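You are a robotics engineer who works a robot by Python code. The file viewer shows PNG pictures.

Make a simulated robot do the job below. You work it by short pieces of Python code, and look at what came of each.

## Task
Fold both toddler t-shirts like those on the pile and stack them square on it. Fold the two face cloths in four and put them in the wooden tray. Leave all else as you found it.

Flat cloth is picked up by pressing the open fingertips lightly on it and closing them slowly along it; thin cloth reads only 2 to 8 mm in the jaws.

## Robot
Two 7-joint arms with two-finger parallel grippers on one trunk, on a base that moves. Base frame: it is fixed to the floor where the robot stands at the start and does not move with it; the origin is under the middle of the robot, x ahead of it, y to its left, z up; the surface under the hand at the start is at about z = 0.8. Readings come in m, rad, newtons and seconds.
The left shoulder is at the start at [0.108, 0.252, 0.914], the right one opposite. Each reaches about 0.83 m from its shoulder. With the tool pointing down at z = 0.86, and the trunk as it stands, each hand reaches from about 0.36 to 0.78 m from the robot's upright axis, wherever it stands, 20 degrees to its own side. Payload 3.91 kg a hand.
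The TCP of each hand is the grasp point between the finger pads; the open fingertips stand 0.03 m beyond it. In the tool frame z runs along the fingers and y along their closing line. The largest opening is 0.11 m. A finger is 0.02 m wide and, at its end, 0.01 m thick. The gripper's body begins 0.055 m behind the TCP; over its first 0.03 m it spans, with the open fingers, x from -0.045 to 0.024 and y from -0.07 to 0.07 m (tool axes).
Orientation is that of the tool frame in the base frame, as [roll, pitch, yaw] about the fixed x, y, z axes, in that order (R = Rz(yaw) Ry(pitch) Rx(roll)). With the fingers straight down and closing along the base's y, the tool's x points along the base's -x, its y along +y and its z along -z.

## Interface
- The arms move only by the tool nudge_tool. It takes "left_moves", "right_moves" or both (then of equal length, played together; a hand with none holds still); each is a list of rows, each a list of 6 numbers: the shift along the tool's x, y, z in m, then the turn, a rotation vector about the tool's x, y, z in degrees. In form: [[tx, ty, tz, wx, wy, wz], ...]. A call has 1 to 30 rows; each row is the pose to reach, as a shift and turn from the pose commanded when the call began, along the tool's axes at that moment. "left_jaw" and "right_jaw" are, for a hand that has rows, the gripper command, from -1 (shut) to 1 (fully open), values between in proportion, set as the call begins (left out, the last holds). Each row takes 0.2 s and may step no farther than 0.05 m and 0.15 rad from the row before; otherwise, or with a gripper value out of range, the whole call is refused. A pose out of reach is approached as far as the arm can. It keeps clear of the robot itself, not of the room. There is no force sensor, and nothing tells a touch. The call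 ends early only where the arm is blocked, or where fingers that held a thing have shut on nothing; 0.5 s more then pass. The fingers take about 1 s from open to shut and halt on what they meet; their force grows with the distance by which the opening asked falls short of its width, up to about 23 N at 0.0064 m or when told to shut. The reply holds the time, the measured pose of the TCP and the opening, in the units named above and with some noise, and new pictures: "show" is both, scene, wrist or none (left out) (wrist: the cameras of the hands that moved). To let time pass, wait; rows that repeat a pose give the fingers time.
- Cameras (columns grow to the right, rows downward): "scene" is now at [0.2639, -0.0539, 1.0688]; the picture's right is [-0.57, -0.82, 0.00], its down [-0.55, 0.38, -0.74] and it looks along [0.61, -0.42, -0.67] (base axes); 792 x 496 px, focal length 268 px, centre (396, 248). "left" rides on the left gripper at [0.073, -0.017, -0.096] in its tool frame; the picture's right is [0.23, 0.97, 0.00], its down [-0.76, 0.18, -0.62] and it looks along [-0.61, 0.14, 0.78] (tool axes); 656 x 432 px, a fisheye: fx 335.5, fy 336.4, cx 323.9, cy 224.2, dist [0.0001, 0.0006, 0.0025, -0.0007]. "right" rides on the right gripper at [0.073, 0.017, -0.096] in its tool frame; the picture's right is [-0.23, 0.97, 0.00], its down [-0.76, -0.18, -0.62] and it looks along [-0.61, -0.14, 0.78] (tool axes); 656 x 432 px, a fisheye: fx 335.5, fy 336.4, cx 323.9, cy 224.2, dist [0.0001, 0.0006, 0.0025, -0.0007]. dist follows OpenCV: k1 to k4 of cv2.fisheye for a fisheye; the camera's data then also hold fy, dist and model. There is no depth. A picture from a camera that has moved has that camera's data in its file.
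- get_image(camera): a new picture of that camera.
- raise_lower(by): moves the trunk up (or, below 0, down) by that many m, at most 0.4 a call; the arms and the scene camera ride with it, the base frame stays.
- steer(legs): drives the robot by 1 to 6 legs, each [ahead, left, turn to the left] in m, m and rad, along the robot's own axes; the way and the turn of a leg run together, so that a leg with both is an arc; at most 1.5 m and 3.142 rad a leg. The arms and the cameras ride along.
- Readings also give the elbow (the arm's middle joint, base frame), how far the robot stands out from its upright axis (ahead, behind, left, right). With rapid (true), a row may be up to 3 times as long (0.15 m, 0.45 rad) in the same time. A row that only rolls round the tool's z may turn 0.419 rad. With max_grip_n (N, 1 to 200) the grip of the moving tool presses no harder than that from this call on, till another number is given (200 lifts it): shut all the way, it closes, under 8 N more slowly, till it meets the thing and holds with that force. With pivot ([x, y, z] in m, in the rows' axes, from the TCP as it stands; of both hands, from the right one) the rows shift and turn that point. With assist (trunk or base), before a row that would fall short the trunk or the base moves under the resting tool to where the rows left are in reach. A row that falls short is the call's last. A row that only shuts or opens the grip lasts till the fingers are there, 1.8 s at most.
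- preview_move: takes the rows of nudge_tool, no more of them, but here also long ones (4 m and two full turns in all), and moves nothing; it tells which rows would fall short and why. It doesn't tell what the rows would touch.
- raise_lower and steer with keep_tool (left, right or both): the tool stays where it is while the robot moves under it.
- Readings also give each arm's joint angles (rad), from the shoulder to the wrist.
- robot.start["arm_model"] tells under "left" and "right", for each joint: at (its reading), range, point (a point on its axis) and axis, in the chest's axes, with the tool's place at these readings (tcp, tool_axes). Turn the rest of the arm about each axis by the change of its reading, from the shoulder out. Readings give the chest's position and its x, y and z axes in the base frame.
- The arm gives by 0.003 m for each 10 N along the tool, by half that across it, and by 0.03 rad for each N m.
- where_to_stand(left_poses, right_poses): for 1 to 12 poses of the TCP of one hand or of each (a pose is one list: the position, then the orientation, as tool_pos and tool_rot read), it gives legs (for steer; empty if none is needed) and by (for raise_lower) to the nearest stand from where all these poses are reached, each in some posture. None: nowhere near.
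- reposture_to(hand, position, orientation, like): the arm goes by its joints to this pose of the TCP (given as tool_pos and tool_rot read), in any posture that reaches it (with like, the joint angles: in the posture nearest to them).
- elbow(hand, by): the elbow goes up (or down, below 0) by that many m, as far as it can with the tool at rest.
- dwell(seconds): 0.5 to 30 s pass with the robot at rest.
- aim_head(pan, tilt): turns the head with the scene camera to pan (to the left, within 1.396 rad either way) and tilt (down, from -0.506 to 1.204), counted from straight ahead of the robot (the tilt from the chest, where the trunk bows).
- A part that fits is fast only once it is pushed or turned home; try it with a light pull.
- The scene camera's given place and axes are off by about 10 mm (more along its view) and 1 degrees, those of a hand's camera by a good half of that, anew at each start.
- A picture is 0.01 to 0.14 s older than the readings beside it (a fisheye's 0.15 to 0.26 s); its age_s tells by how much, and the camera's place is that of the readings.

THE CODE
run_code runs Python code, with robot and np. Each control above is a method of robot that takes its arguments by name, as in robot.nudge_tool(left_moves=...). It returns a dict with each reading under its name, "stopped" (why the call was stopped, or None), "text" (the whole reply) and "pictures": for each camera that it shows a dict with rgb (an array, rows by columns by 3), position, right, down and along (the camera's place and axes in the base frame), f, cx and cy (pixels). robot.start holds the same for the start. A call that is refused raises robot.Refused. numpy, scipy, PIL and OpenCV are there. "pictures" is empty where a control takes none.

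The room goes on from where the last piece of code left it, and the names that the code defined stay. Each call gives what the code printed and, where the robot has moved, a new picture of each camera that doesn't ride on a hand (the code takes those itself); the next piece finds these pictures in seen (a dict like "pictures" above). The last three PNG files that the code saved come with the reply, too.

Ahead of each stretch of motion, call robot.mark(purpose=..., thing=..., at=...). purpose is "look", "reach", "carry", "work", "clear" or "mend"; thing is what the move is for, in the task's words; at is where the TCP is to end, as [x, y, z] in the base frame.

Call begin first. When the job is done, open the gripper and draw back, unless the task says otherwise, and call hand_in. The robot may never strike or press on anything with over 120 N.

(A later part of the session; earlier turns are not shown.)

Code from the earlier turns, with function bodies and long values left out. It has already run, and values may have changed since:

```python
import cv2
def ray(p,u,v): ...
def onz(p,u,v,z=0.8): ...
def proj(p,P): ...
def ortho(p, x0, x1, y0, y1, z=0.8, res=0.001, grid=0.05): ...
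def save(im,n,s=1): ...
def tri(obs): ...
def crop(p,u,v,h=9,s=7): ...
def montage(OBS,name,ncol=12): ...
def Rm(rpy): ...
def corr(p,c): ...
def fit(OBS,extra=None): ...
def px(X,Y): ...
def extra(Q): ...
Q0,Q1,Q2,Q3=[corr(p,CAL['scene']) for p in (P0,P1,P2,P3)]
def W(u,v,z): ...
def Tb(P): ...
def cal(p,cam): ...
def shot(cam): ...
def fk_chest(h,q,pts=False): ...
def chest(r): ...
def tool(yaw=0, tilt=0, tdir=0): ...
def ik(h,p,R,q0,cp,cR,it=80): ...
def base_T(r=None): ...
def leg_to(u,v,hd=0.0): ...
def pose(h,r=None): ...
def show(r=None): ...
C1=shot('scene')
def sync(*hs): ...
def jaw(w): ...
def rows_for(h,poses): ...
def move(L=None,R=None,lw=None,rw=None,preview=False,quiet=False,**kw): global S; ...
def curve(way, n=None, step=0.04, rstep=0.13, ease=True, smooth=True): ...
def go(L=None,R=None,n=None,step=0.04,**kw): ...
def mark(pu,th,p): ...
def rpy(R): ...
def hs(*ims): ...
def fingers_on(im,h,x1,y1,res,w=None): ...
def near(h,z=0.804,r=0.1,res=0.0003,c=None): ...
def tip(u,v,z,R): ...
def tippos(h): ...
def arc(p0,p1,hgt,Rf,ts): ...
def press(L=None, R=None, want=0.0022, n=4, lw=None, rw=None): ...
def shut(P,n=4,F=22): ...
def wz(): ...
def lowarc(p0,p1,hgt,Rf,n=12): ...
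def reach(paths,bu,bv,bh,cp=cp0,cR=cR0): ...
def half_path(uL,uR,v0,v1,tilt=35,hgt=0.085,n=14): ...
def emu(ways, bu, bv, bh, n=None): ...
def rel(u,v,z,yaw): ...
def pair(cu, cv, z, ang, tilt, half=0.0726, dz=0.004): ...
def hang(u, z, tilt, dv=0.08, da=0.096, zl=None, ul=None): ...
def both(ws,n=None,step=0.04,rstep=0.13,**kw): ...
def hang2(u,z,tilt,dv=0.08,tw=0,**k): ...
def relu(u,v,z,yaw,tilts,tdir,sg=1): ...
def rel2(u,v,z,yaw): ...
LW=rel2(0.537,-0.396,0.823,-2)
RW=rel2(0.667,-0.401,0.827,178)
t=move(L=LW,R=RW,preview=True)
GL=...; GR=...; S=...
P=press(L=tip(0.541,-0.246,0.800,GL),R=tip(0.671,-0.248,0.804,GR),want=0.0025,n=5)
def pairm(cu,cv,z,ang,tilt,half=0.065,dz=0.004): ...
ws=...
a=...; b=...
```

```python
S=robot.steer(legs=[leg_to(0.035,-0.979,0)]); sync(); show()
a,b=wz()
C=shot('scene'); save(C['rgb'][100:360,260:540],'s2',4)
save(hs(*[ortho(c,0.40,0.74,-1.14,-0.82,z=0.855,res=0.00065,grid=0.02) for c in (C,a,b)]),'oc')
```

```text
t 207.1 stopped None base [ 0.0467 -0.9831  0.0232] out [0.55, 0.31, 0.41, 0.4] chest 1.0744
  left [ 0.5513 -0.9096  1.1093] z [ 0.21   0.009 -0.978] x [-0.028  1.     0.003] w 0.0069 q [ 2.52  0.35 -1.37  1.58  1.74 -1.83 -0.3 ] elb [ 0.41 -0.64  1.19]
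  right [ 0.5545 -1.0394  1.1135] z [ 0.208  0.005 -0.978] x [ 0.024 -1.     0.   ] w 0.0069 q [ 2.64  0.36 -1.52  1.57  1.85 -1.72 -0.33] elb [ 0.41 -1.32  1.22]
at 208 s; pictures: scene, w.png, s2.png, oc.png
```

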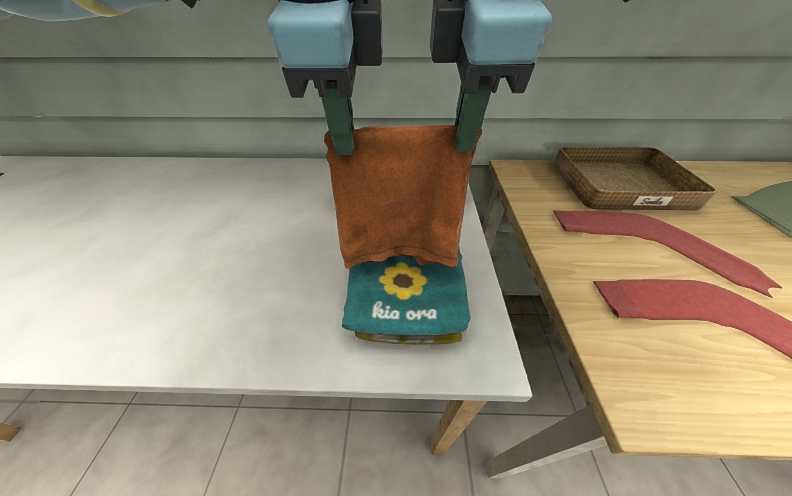

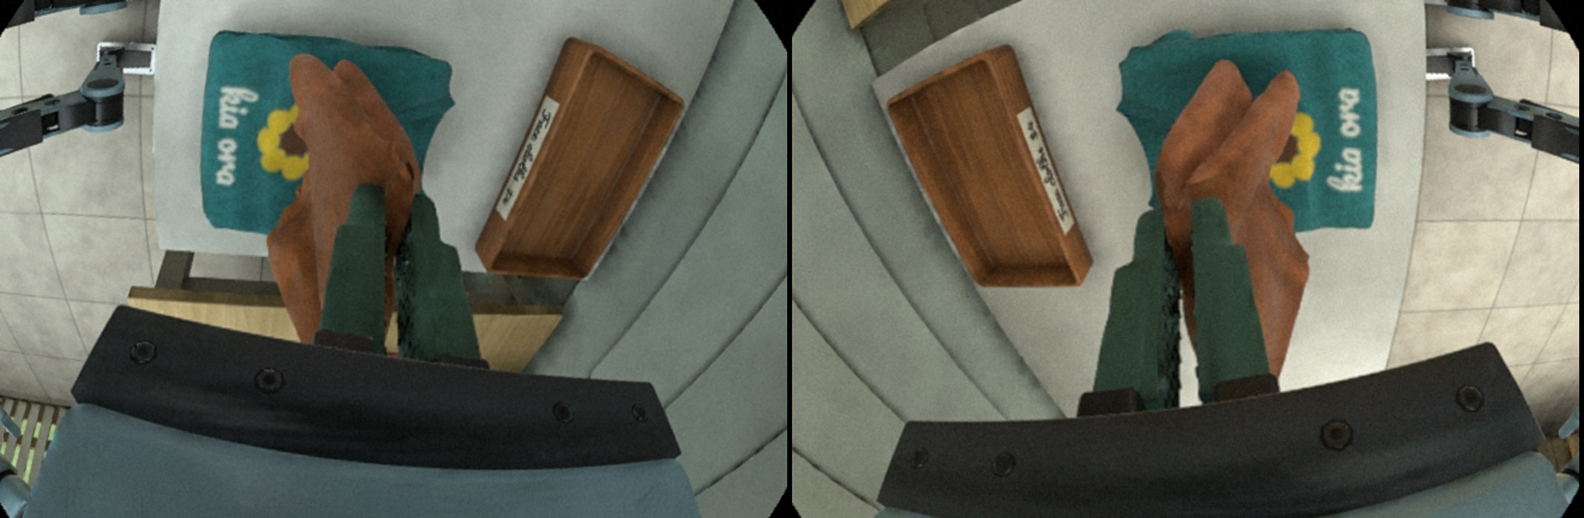

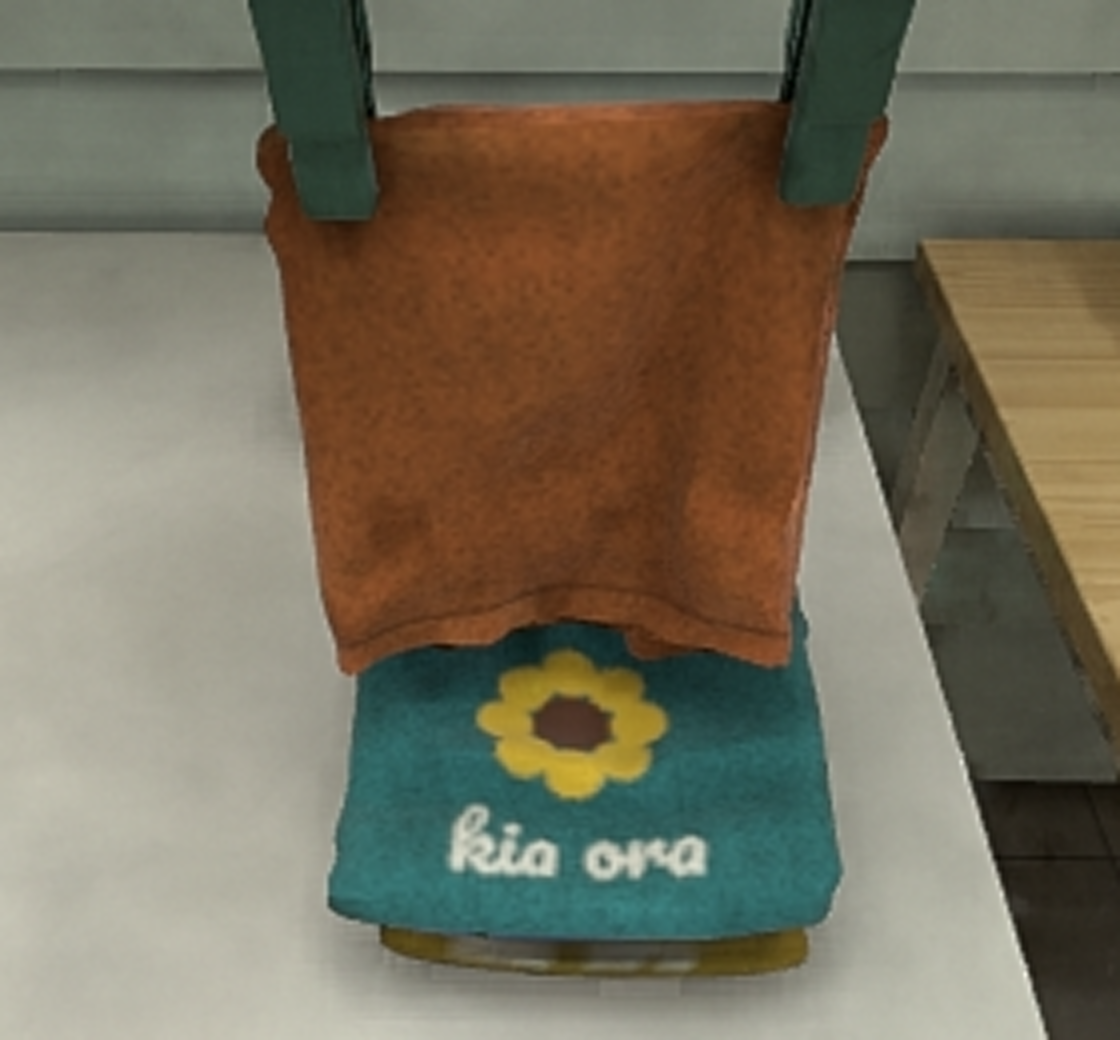

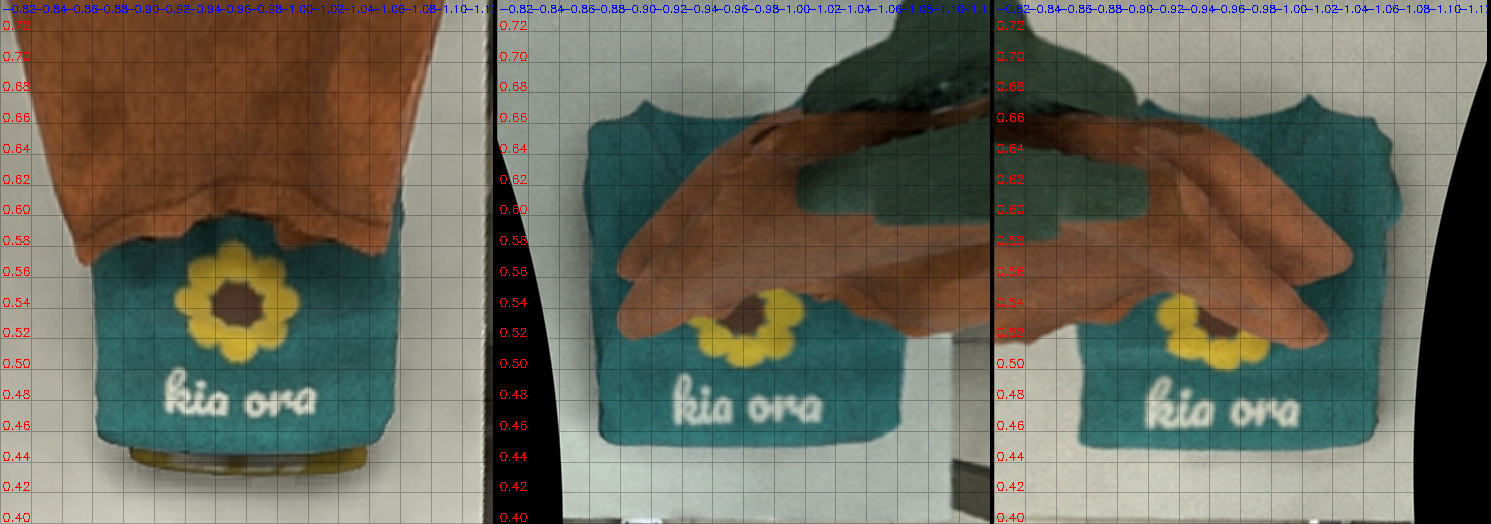

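```python
print(tri([(C,346,268),(a,250,50)])[0],tri([(C,456,265),(b,412,62)])[0])
cv_=-0.981
pm=lambda u,z,t,half=0.065,dz=0.002:pairm(u,cv_,z,-90,t,half=half,dz=dz)
ws=[pm(0.65,1.082,-16),pm(0.712,1.066,-20),pm(0.695,1.04,-22),pm(0.66,1.014,-24),pm(0.615,0.98,-28)]
t=both(ws,step=0.025,preview=True)
if 'every row' in t:
    both(ws,step=0.025)
    a,b=wz()
    C=shot('scene'); save(C['rgb'][120:360,260:540],'s2',4)
```

```text
[ 0.5237 -0.8907  0.9108] [ 0.5218 -1.0499  0.921 ]
PREVIEW every row is in reach
t 211.2 stopped None base [ 0.0469 -0.9829  0.0232] out [0.58, 0.31, 0.42, 0.42] chest 1.0749
  left [ 0.6009 -0.9145  1.0063] z [ 0.468 -0.004 -0.884] x [ 0.004  1.    -0.003] w 0.0069 q [ 2.38  0.41 -1.54  1.78  1.35 -1.53 -0.22] elb [ 0.42 -0.62  1.14]
  right [ 0.6005 -1.045   1.0085] z [ 0.471  0.001 -0.882] x [ 0.003 -1.     0.   ] w 0.0069 q [ 2.51  0.43 -1.69  1.81  1.43 -1.44 -0.16] elb [ 0.42 -1.34  1.18]
  err {'left': [-0.0, 1.5, -0.2], 'right': [-0.4, 1.0, 0.0]}
at 211 s; pictures: scene, w.png, s2.png
```

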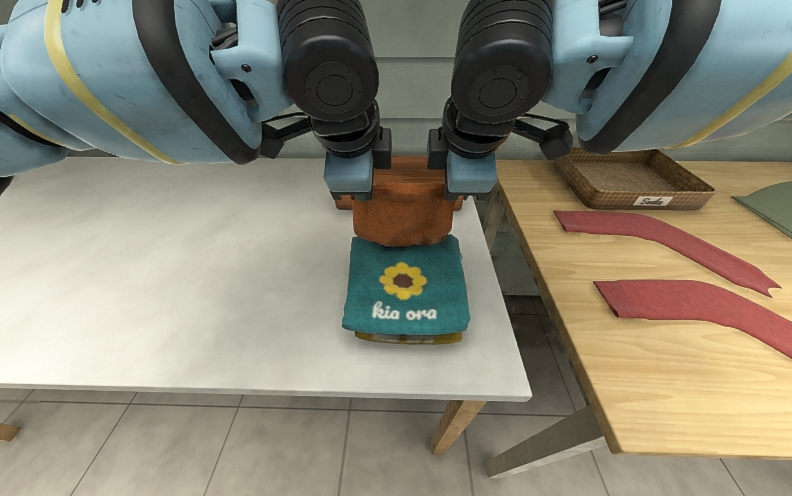

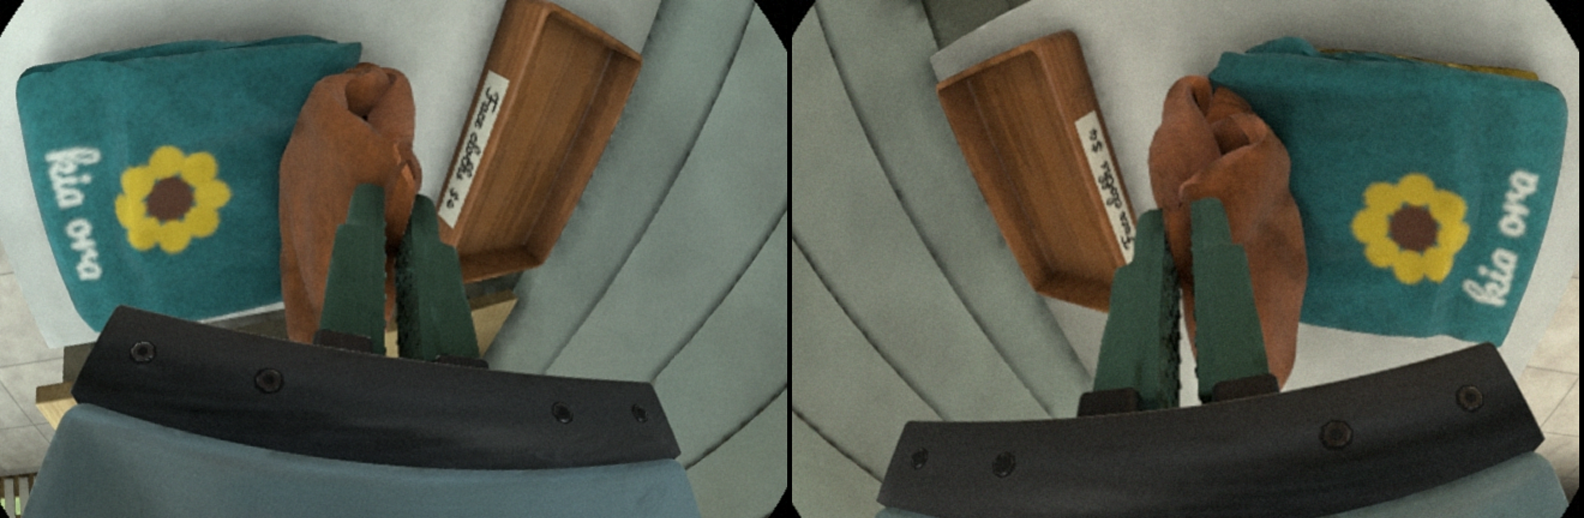

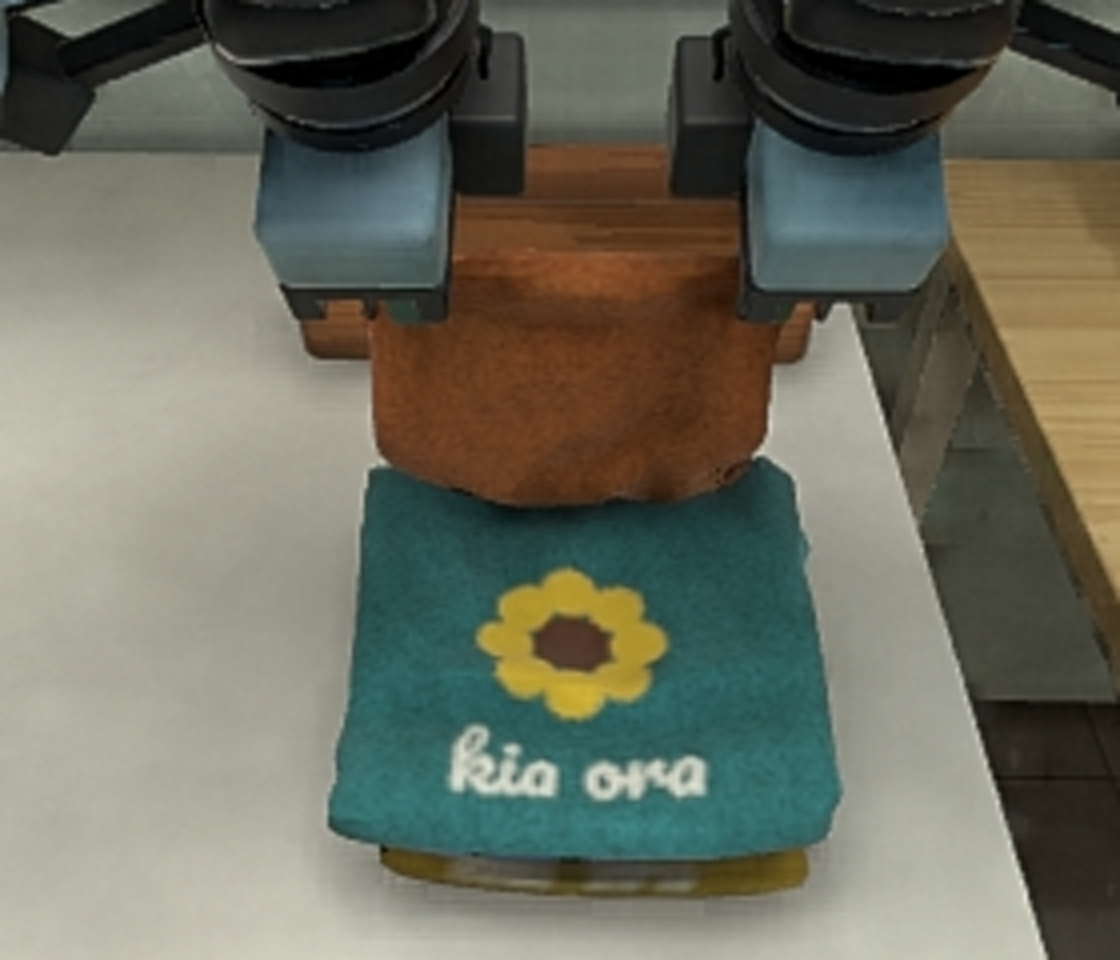

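```python
ws=[pm(0.565,0.946,-31),pm(0.52,0.910,-34),pm(0.478,0.876,-35,dz=0.004)]
t=both(ws,step=0.022,preview=True)
if 'every row' in t:
    both(ws,step=0.022)
    a,b=wz()
    C=shot('scene'); save(C['rgb'][160:400,260:540],'s2',4)
    save(hs(*[ortho(c,0.40,0.74,-1.14,-0.82,z=0.875,res=0.00065,grid=0.02) for c in (C,a,b)]),'oc')
```

```text
PREVIEW every row is in reach
t 213.8 stopped None base [ 0.0469 -0.9829  0.0232] out [0.46, 0.31, 0.43, 0.42] chest 1.0771
  left [ 0.4608 -0.9156  0.9006] z [ 0.573  0.002 -0.82 ] x [0.002 1.    0.004] w 0.0069 q [ 2.26  0.41 -1.72  2.36  1.02 -1.64  0.37] elb [ 0.43 -0.62  1.1 ]
  right [ 0.4609 -1.0454  0.9046] z [ 0.569  0.004 -0.822] x [ 0.004 -1.    -0.002] w 0.0069 q [ 2.4   0.4  -1.83  2.38  1.09 -1.54  0.48] elb [ 0.44 -1.33  1.14]
  err {'left': [0.0, 0.4, 0.0], 'right': [0.1, 0.6, 0.0]}
at 214 s; pictures: scene, w.png, s2.png, oc.png
```

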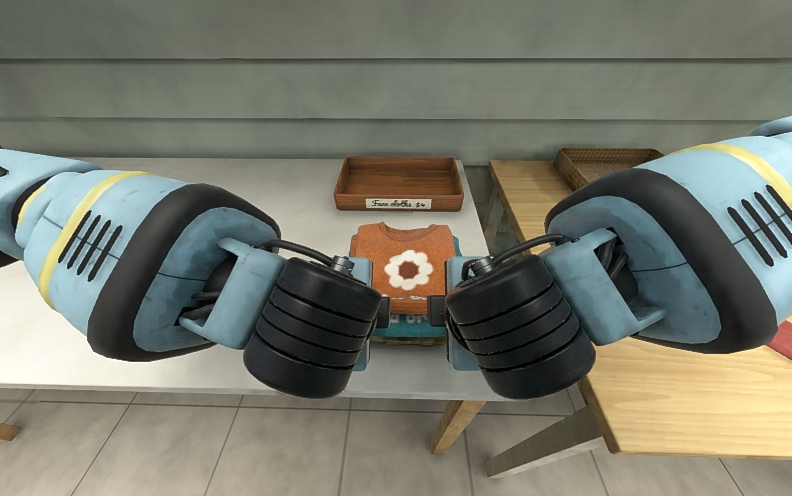

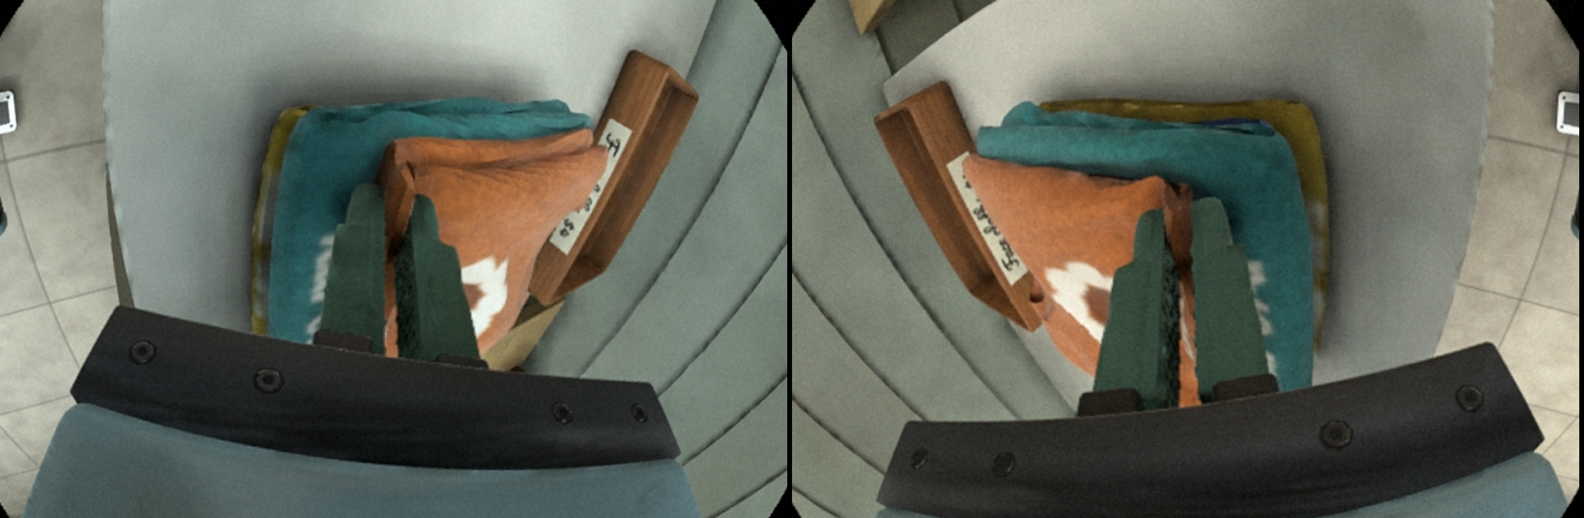

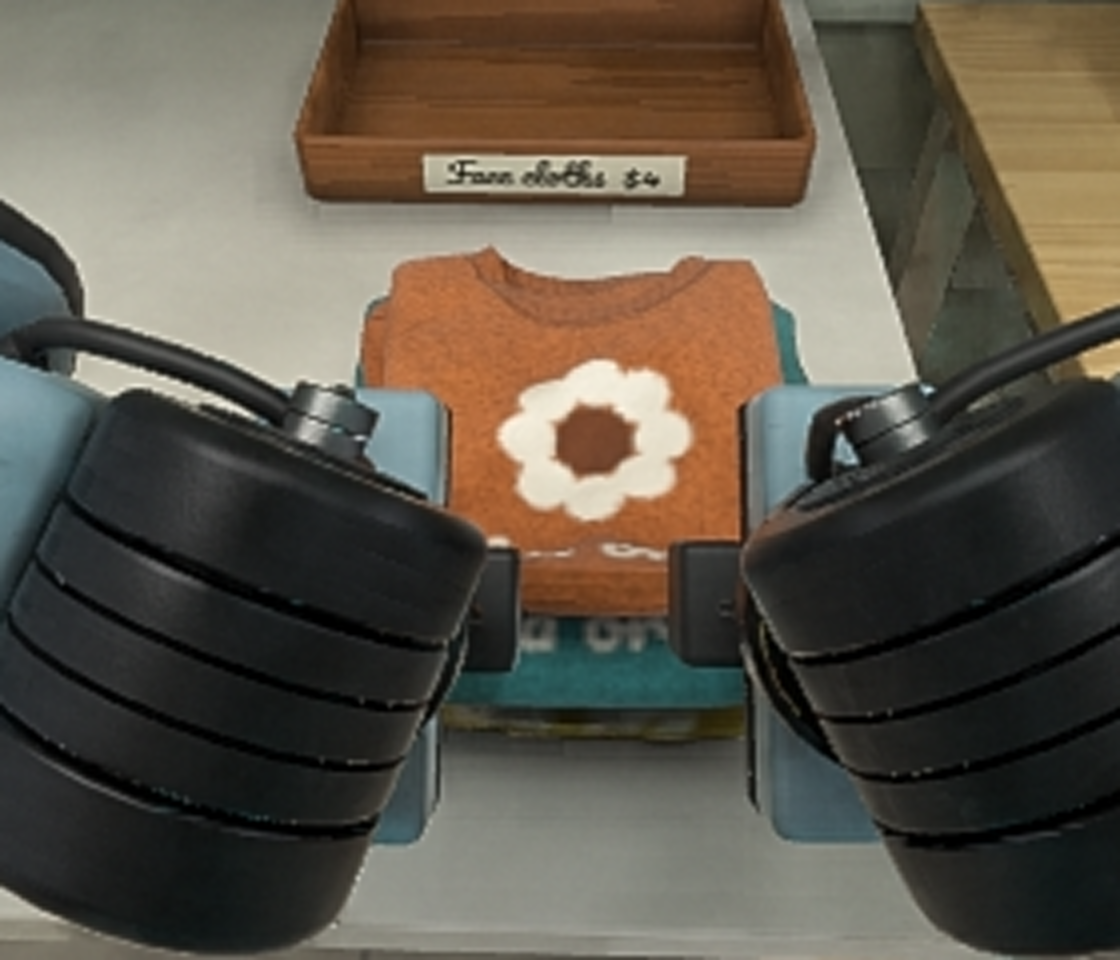

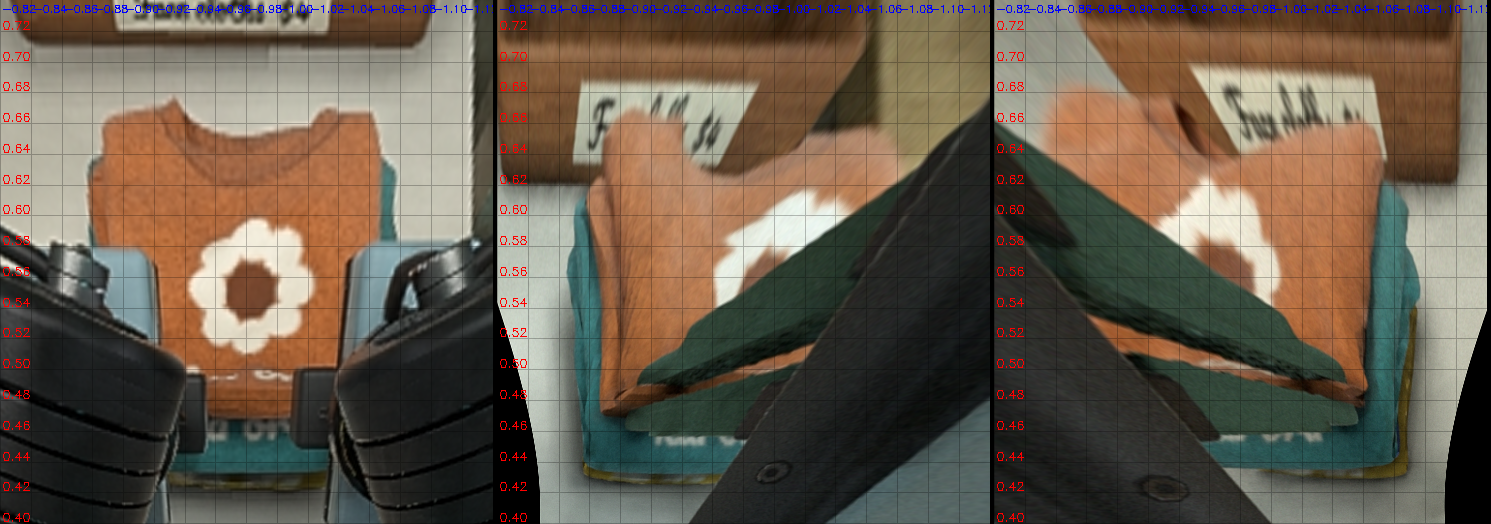

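```python
show()
```

```text
t 213.8 stopped None base [ 0.0469 -0.9829  0.0232] out [0.46, 0.31, 0.43, 0.42] chest 1.0771
  left [ 0.4608 -0.9156  0.9006] z [ 0.573  0.002 -0.82 ] x [0.002 1.    0.004] w 0.0069 q [ 2.26  0.41 -1.72  2.36  1.02 -1.64  0.37] elb [ 0.43 -0.62  1.1 ]
  right [ 0.4609 -1.0454  0.9046] z [ 0.569  0.004 -0.822] x [ 0.004 -1.    -0.002] w 0.0069 q [ 2.4   0.4  -1.83  2.38  1.09 -1.54  0.48] elb [ 0.44 -1.33  1.14]
at 214 s; pictures: none, as the robot has not moved
```

```python
c=shot('scene'); a,b=wz()
save(hs(ortho(c,0.40,0.75,-1.15,-0.80,z=0.875,res=0.0006,grid=0.05),c['rgb']),'o',1.2)
ws=[pm(0.474,0.877,-35,dz=0.004),pm(0.469,0.880,-33,dz=0.004),pm(0.459,0.884,-29,dz=0.004),pm(0.448,0.893,-23,dz=0.004),pm(0.443,0.915,-16,0.075,0.004),pm(0.45,0.945,-10,0.09,0.004),pm(0.47,0.97,-5,0.11),pm(0.495,0.985,0,0.12)]
move(L=[w[0] for w in ws],R=[w[1] for w in ws],preview=True)
```

```text
PREVIEW every row is in reach
at 214 s; pictures: scene, w.png, o.png
```

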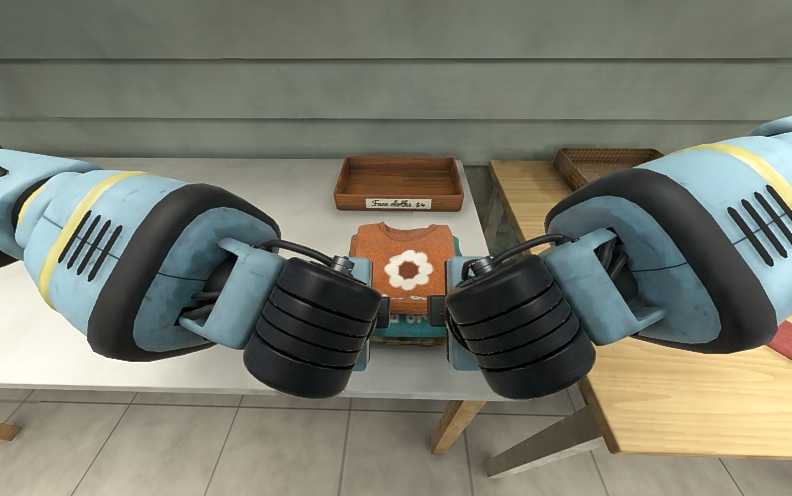

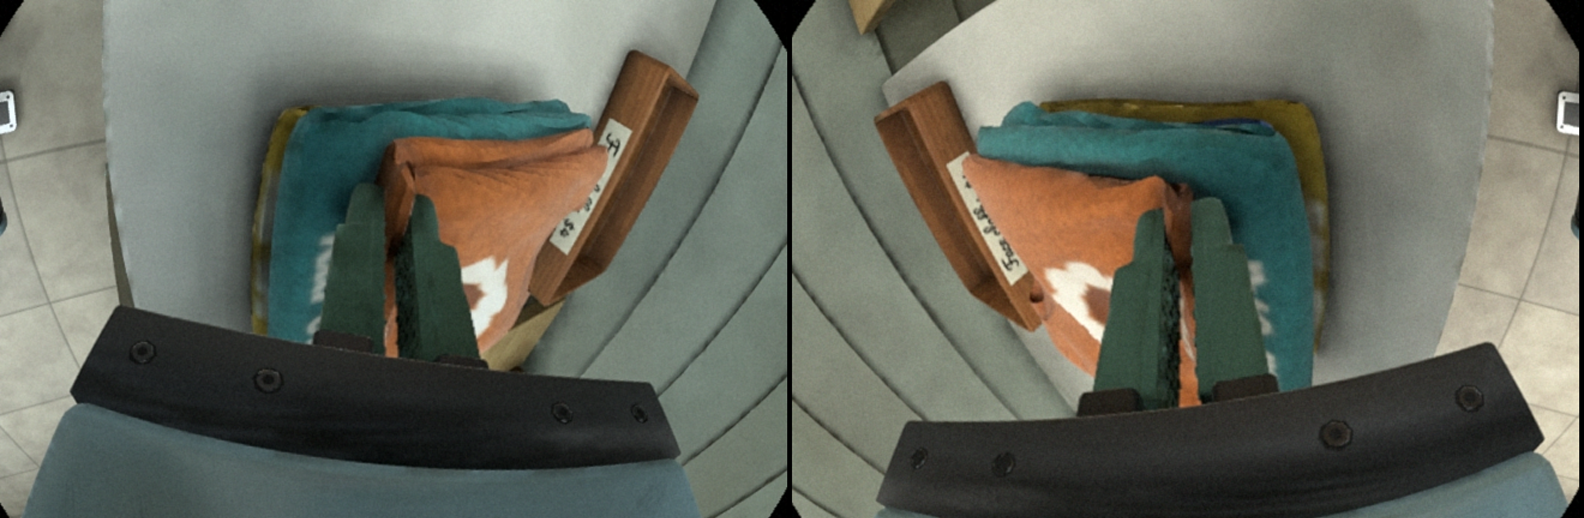

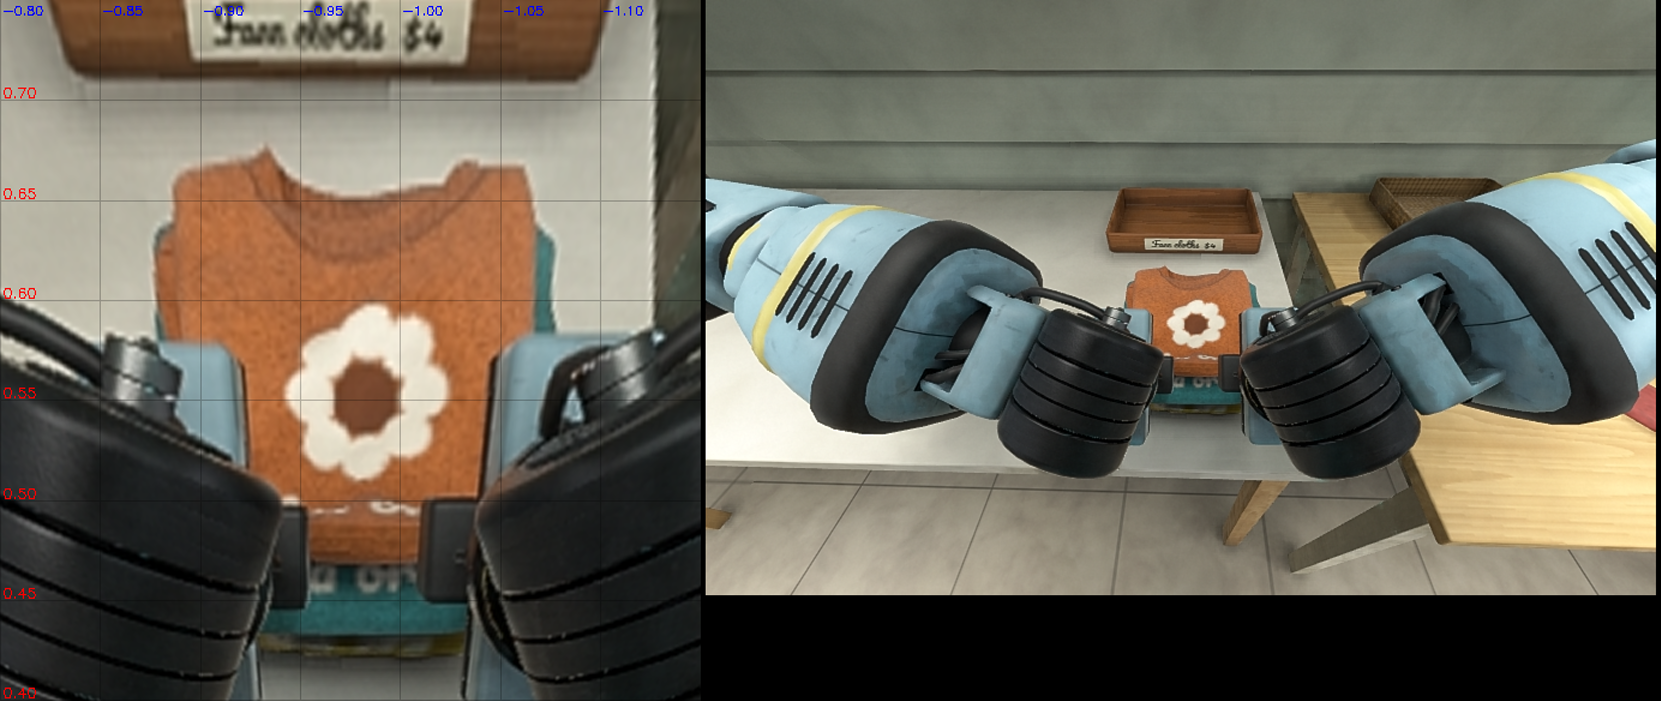

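```python
ws=[pm(0.475,0.877,-35,dz=0.004),pm(0.470,0.880,-33,dz=0.004),pm(0.460,0.884,-29,dz=0.004),pm(0.448,0.893,-23,dz=0.004),pm(0.443,0.915,-16,0.075,0.004),pm(0.45,0.945,-10,0.09,0.004),pm(0.47,0.97,-5,0.11),pm(0.495,0.985,0,0.12)]
mark('clear','orange t-shirt',ws[-1][0][0])
move(L=[w[0] for w in ws],R=[w[1] for w in ws],lw=0.044,rw=0.044)
c=shot('scene'); a,b=wz()
save(hs(*[ortho(x,0.40,0.75,-1.15,-0.80,z=0.872,res=0.0006,grid=0.05) for x in (c,a,b)]),'o',1.0)
```

```text
t 216.4 stopped None base [ 0.0468 -0.9829  0.0232] out [0.51, 0.31, 0.47, 0.48] chest 1.0746
  left [ 0.4946 -0.8604  1.0149] z [-0.002 -0.002 -1.   ] x [ 0.004  1.    -0.002] w 0.0439 q [ 2.36  0.56 -1.41  1.89  1.85 -1.77 -0.22] elb [ 0.4  -0.57  1.14]
  right [ 0.4944 -1.1001  1.0176] z [-0.002  0.    -1.   ] x [-0.002 -1.    -0.   ] w 0.0437 q [ 2.48  0.6  -1.54  1.92  1.92 -1.68 -0.21] elb [ 0.4  -1.39  1.16]
  err {'left': [-0.4, 0.6, -0.1], 'right': [-0.6, 0.9, 0.6]}
at 216 s; pictures: scene, w.png, o.png
```

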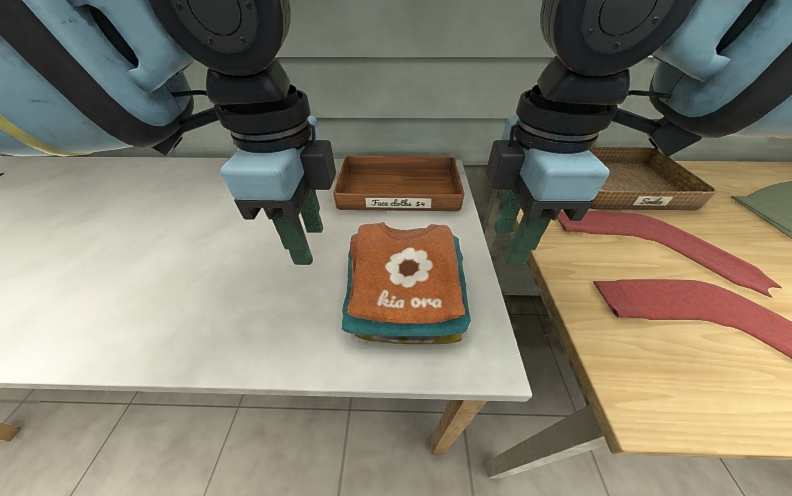

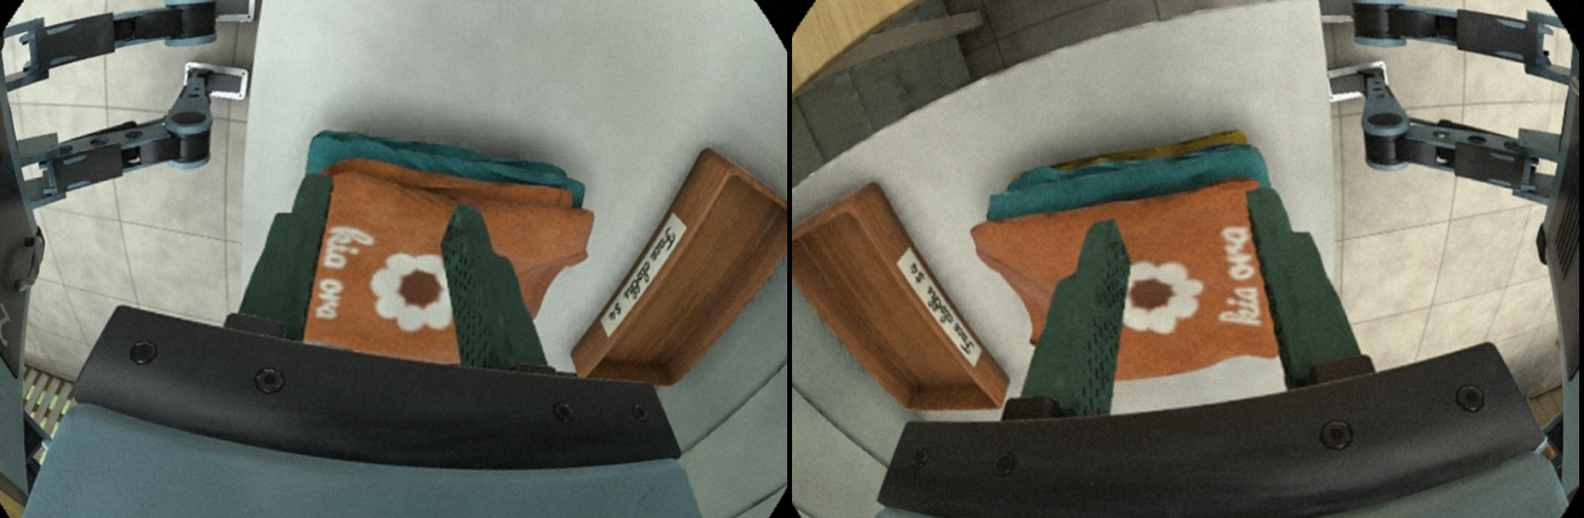

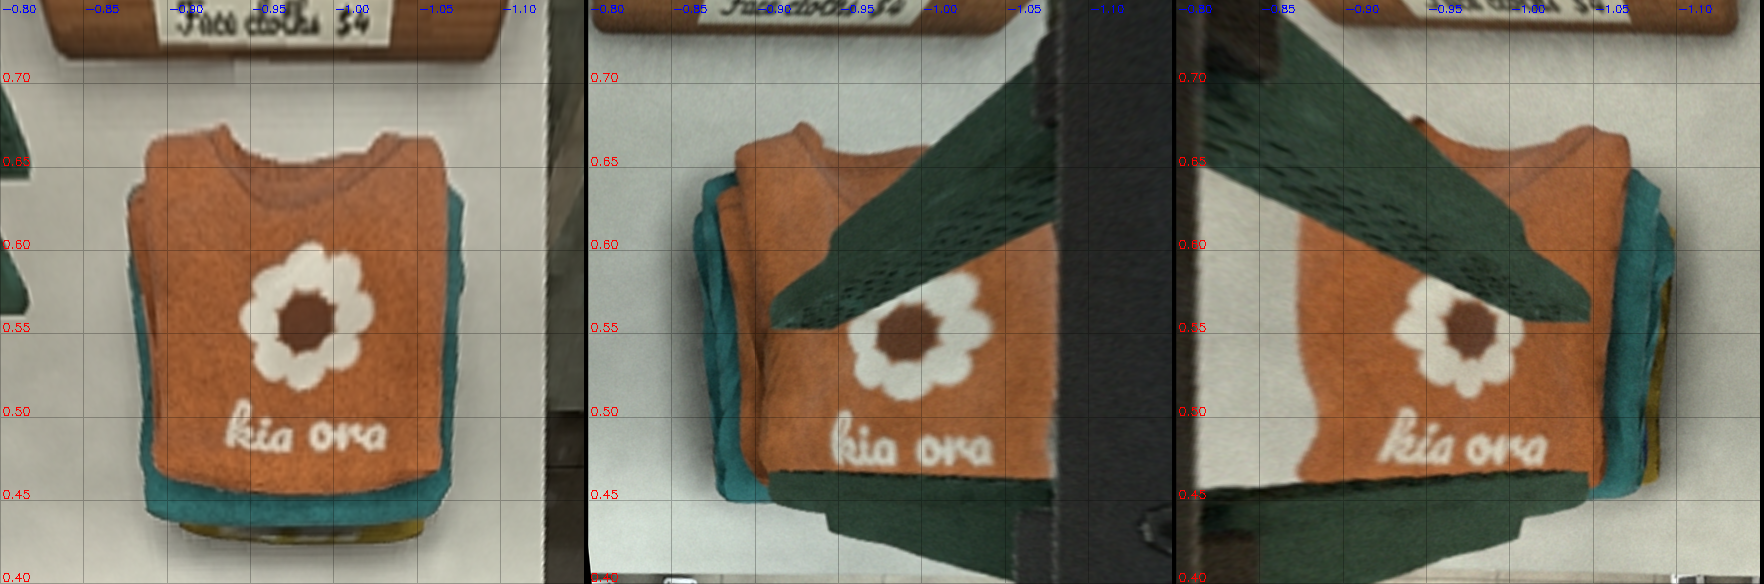

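```python
def crop(p,x0,y0,x1,y1,s=5,g=10):
    im=cv2.resize(p['rgb'][y0:y1,x0:x1],None,fx=s,fy=s,interpolation=cv2.INTER_CUBIC)
    for x in range(int(np.ceil(x0/g)*g),x1,g):
        cv2.line(im,(int((x-x0+.5)*s),0),(int((x-x0+.5)*s),6),(255,0,0),1)
        if x%(2*g)==0: cv2.putText(im,str(x),(int((x-x0)*s)-8,18),0,0.4,(255,0,0),1)
    for y in range(int(np.ceil(y0/g)*g),y1,g):
        cv2.line(im,(0,int((y-y0+.5)*s)),(6,int((y-y0+.5)*s)),(255,0,0),1)
        if y%(2*g)==0: cv2.putText(im,str(y),(8,int((y-y0+.5)*s)+4),0,0.4,(255,0,0),1)
    return im
save(crop(c,320,145,480,225,8),'t1',1)
save(hs(crop(a,460,100,656,340,4),crop(b,0,130,200,360,4)),'t2',1)
save(hs(*[ortho(x,0.75,1.10,-1.15,-0.75,z=0.845,res=0.0007,grid=0.05) for x in (c,a,b)]),'o',1.0)
```

```text
at 216 s; pictures: t1.png, t2.png, o.png
```

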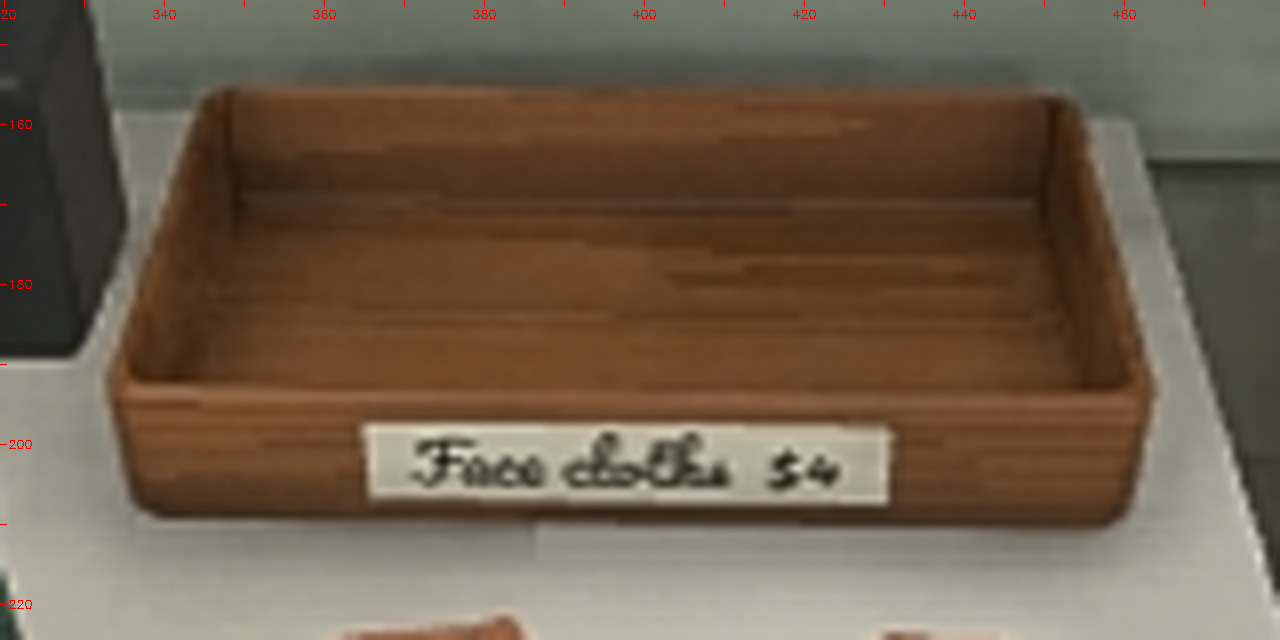

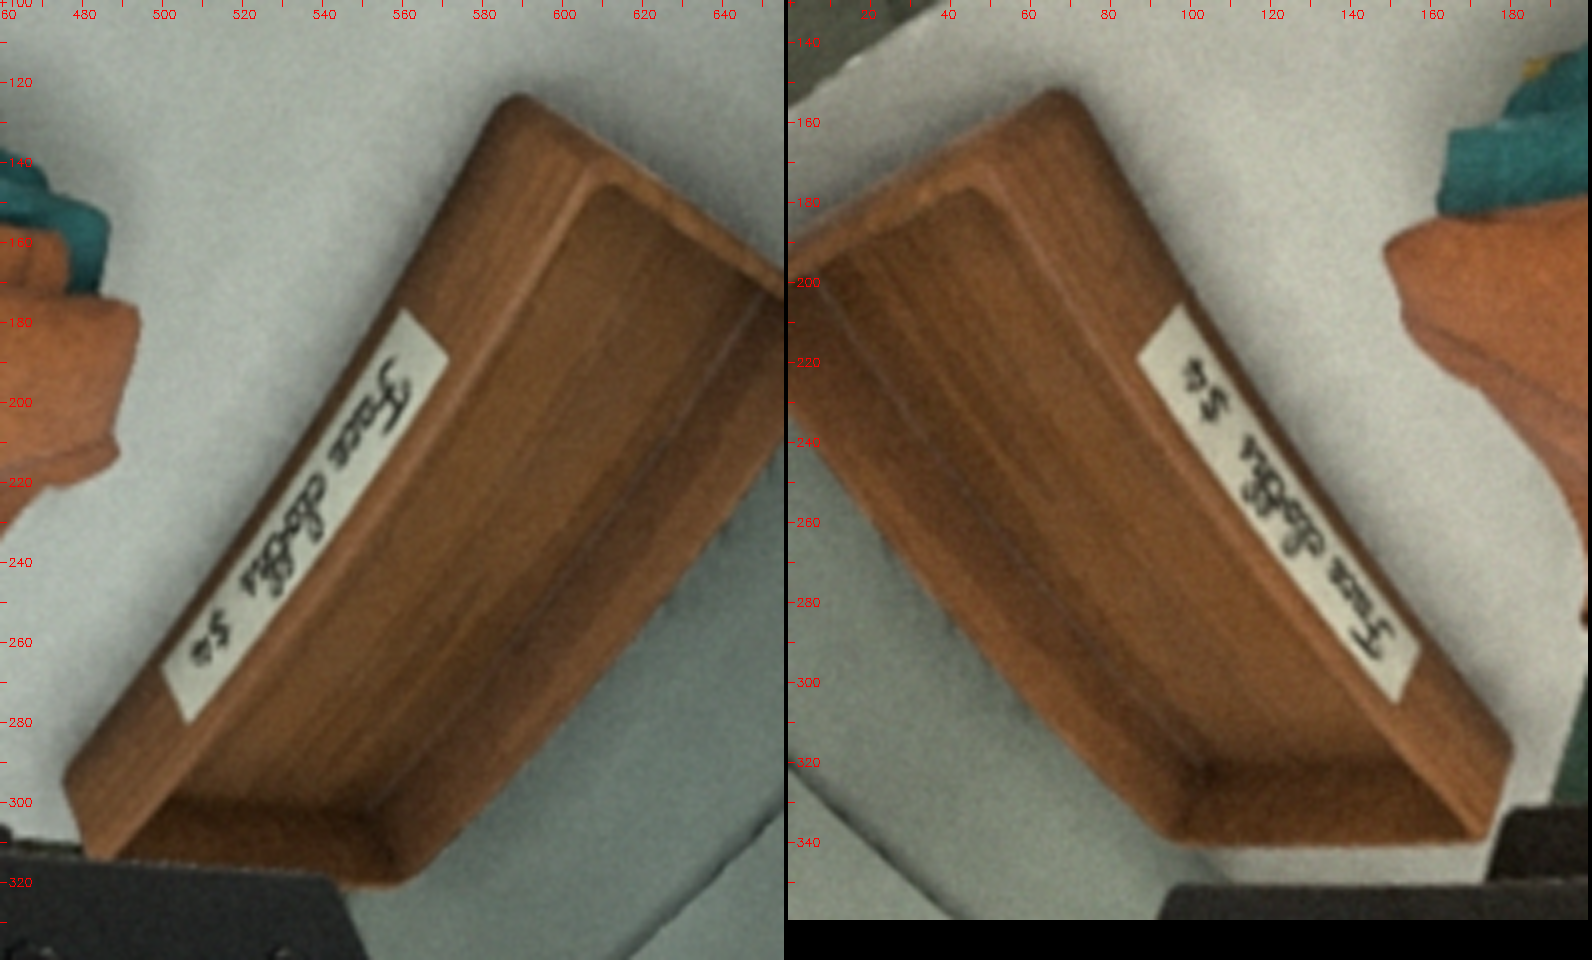

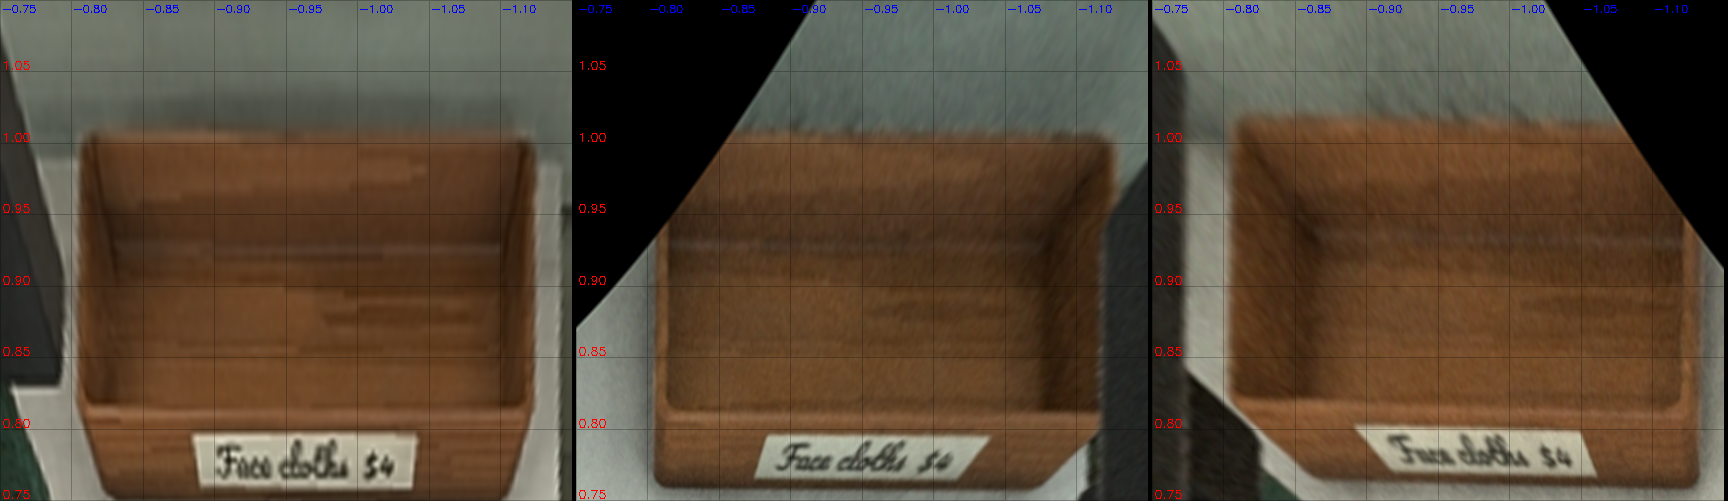

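```python
save(hs(Q3['rgb'],Q2['rgb']),'o',1.1)
save(hs(C1['rgb'],Q0['rgb']),'t1',1.1)
```

```text
at 216 s; pictures: o.png, t1.png
```

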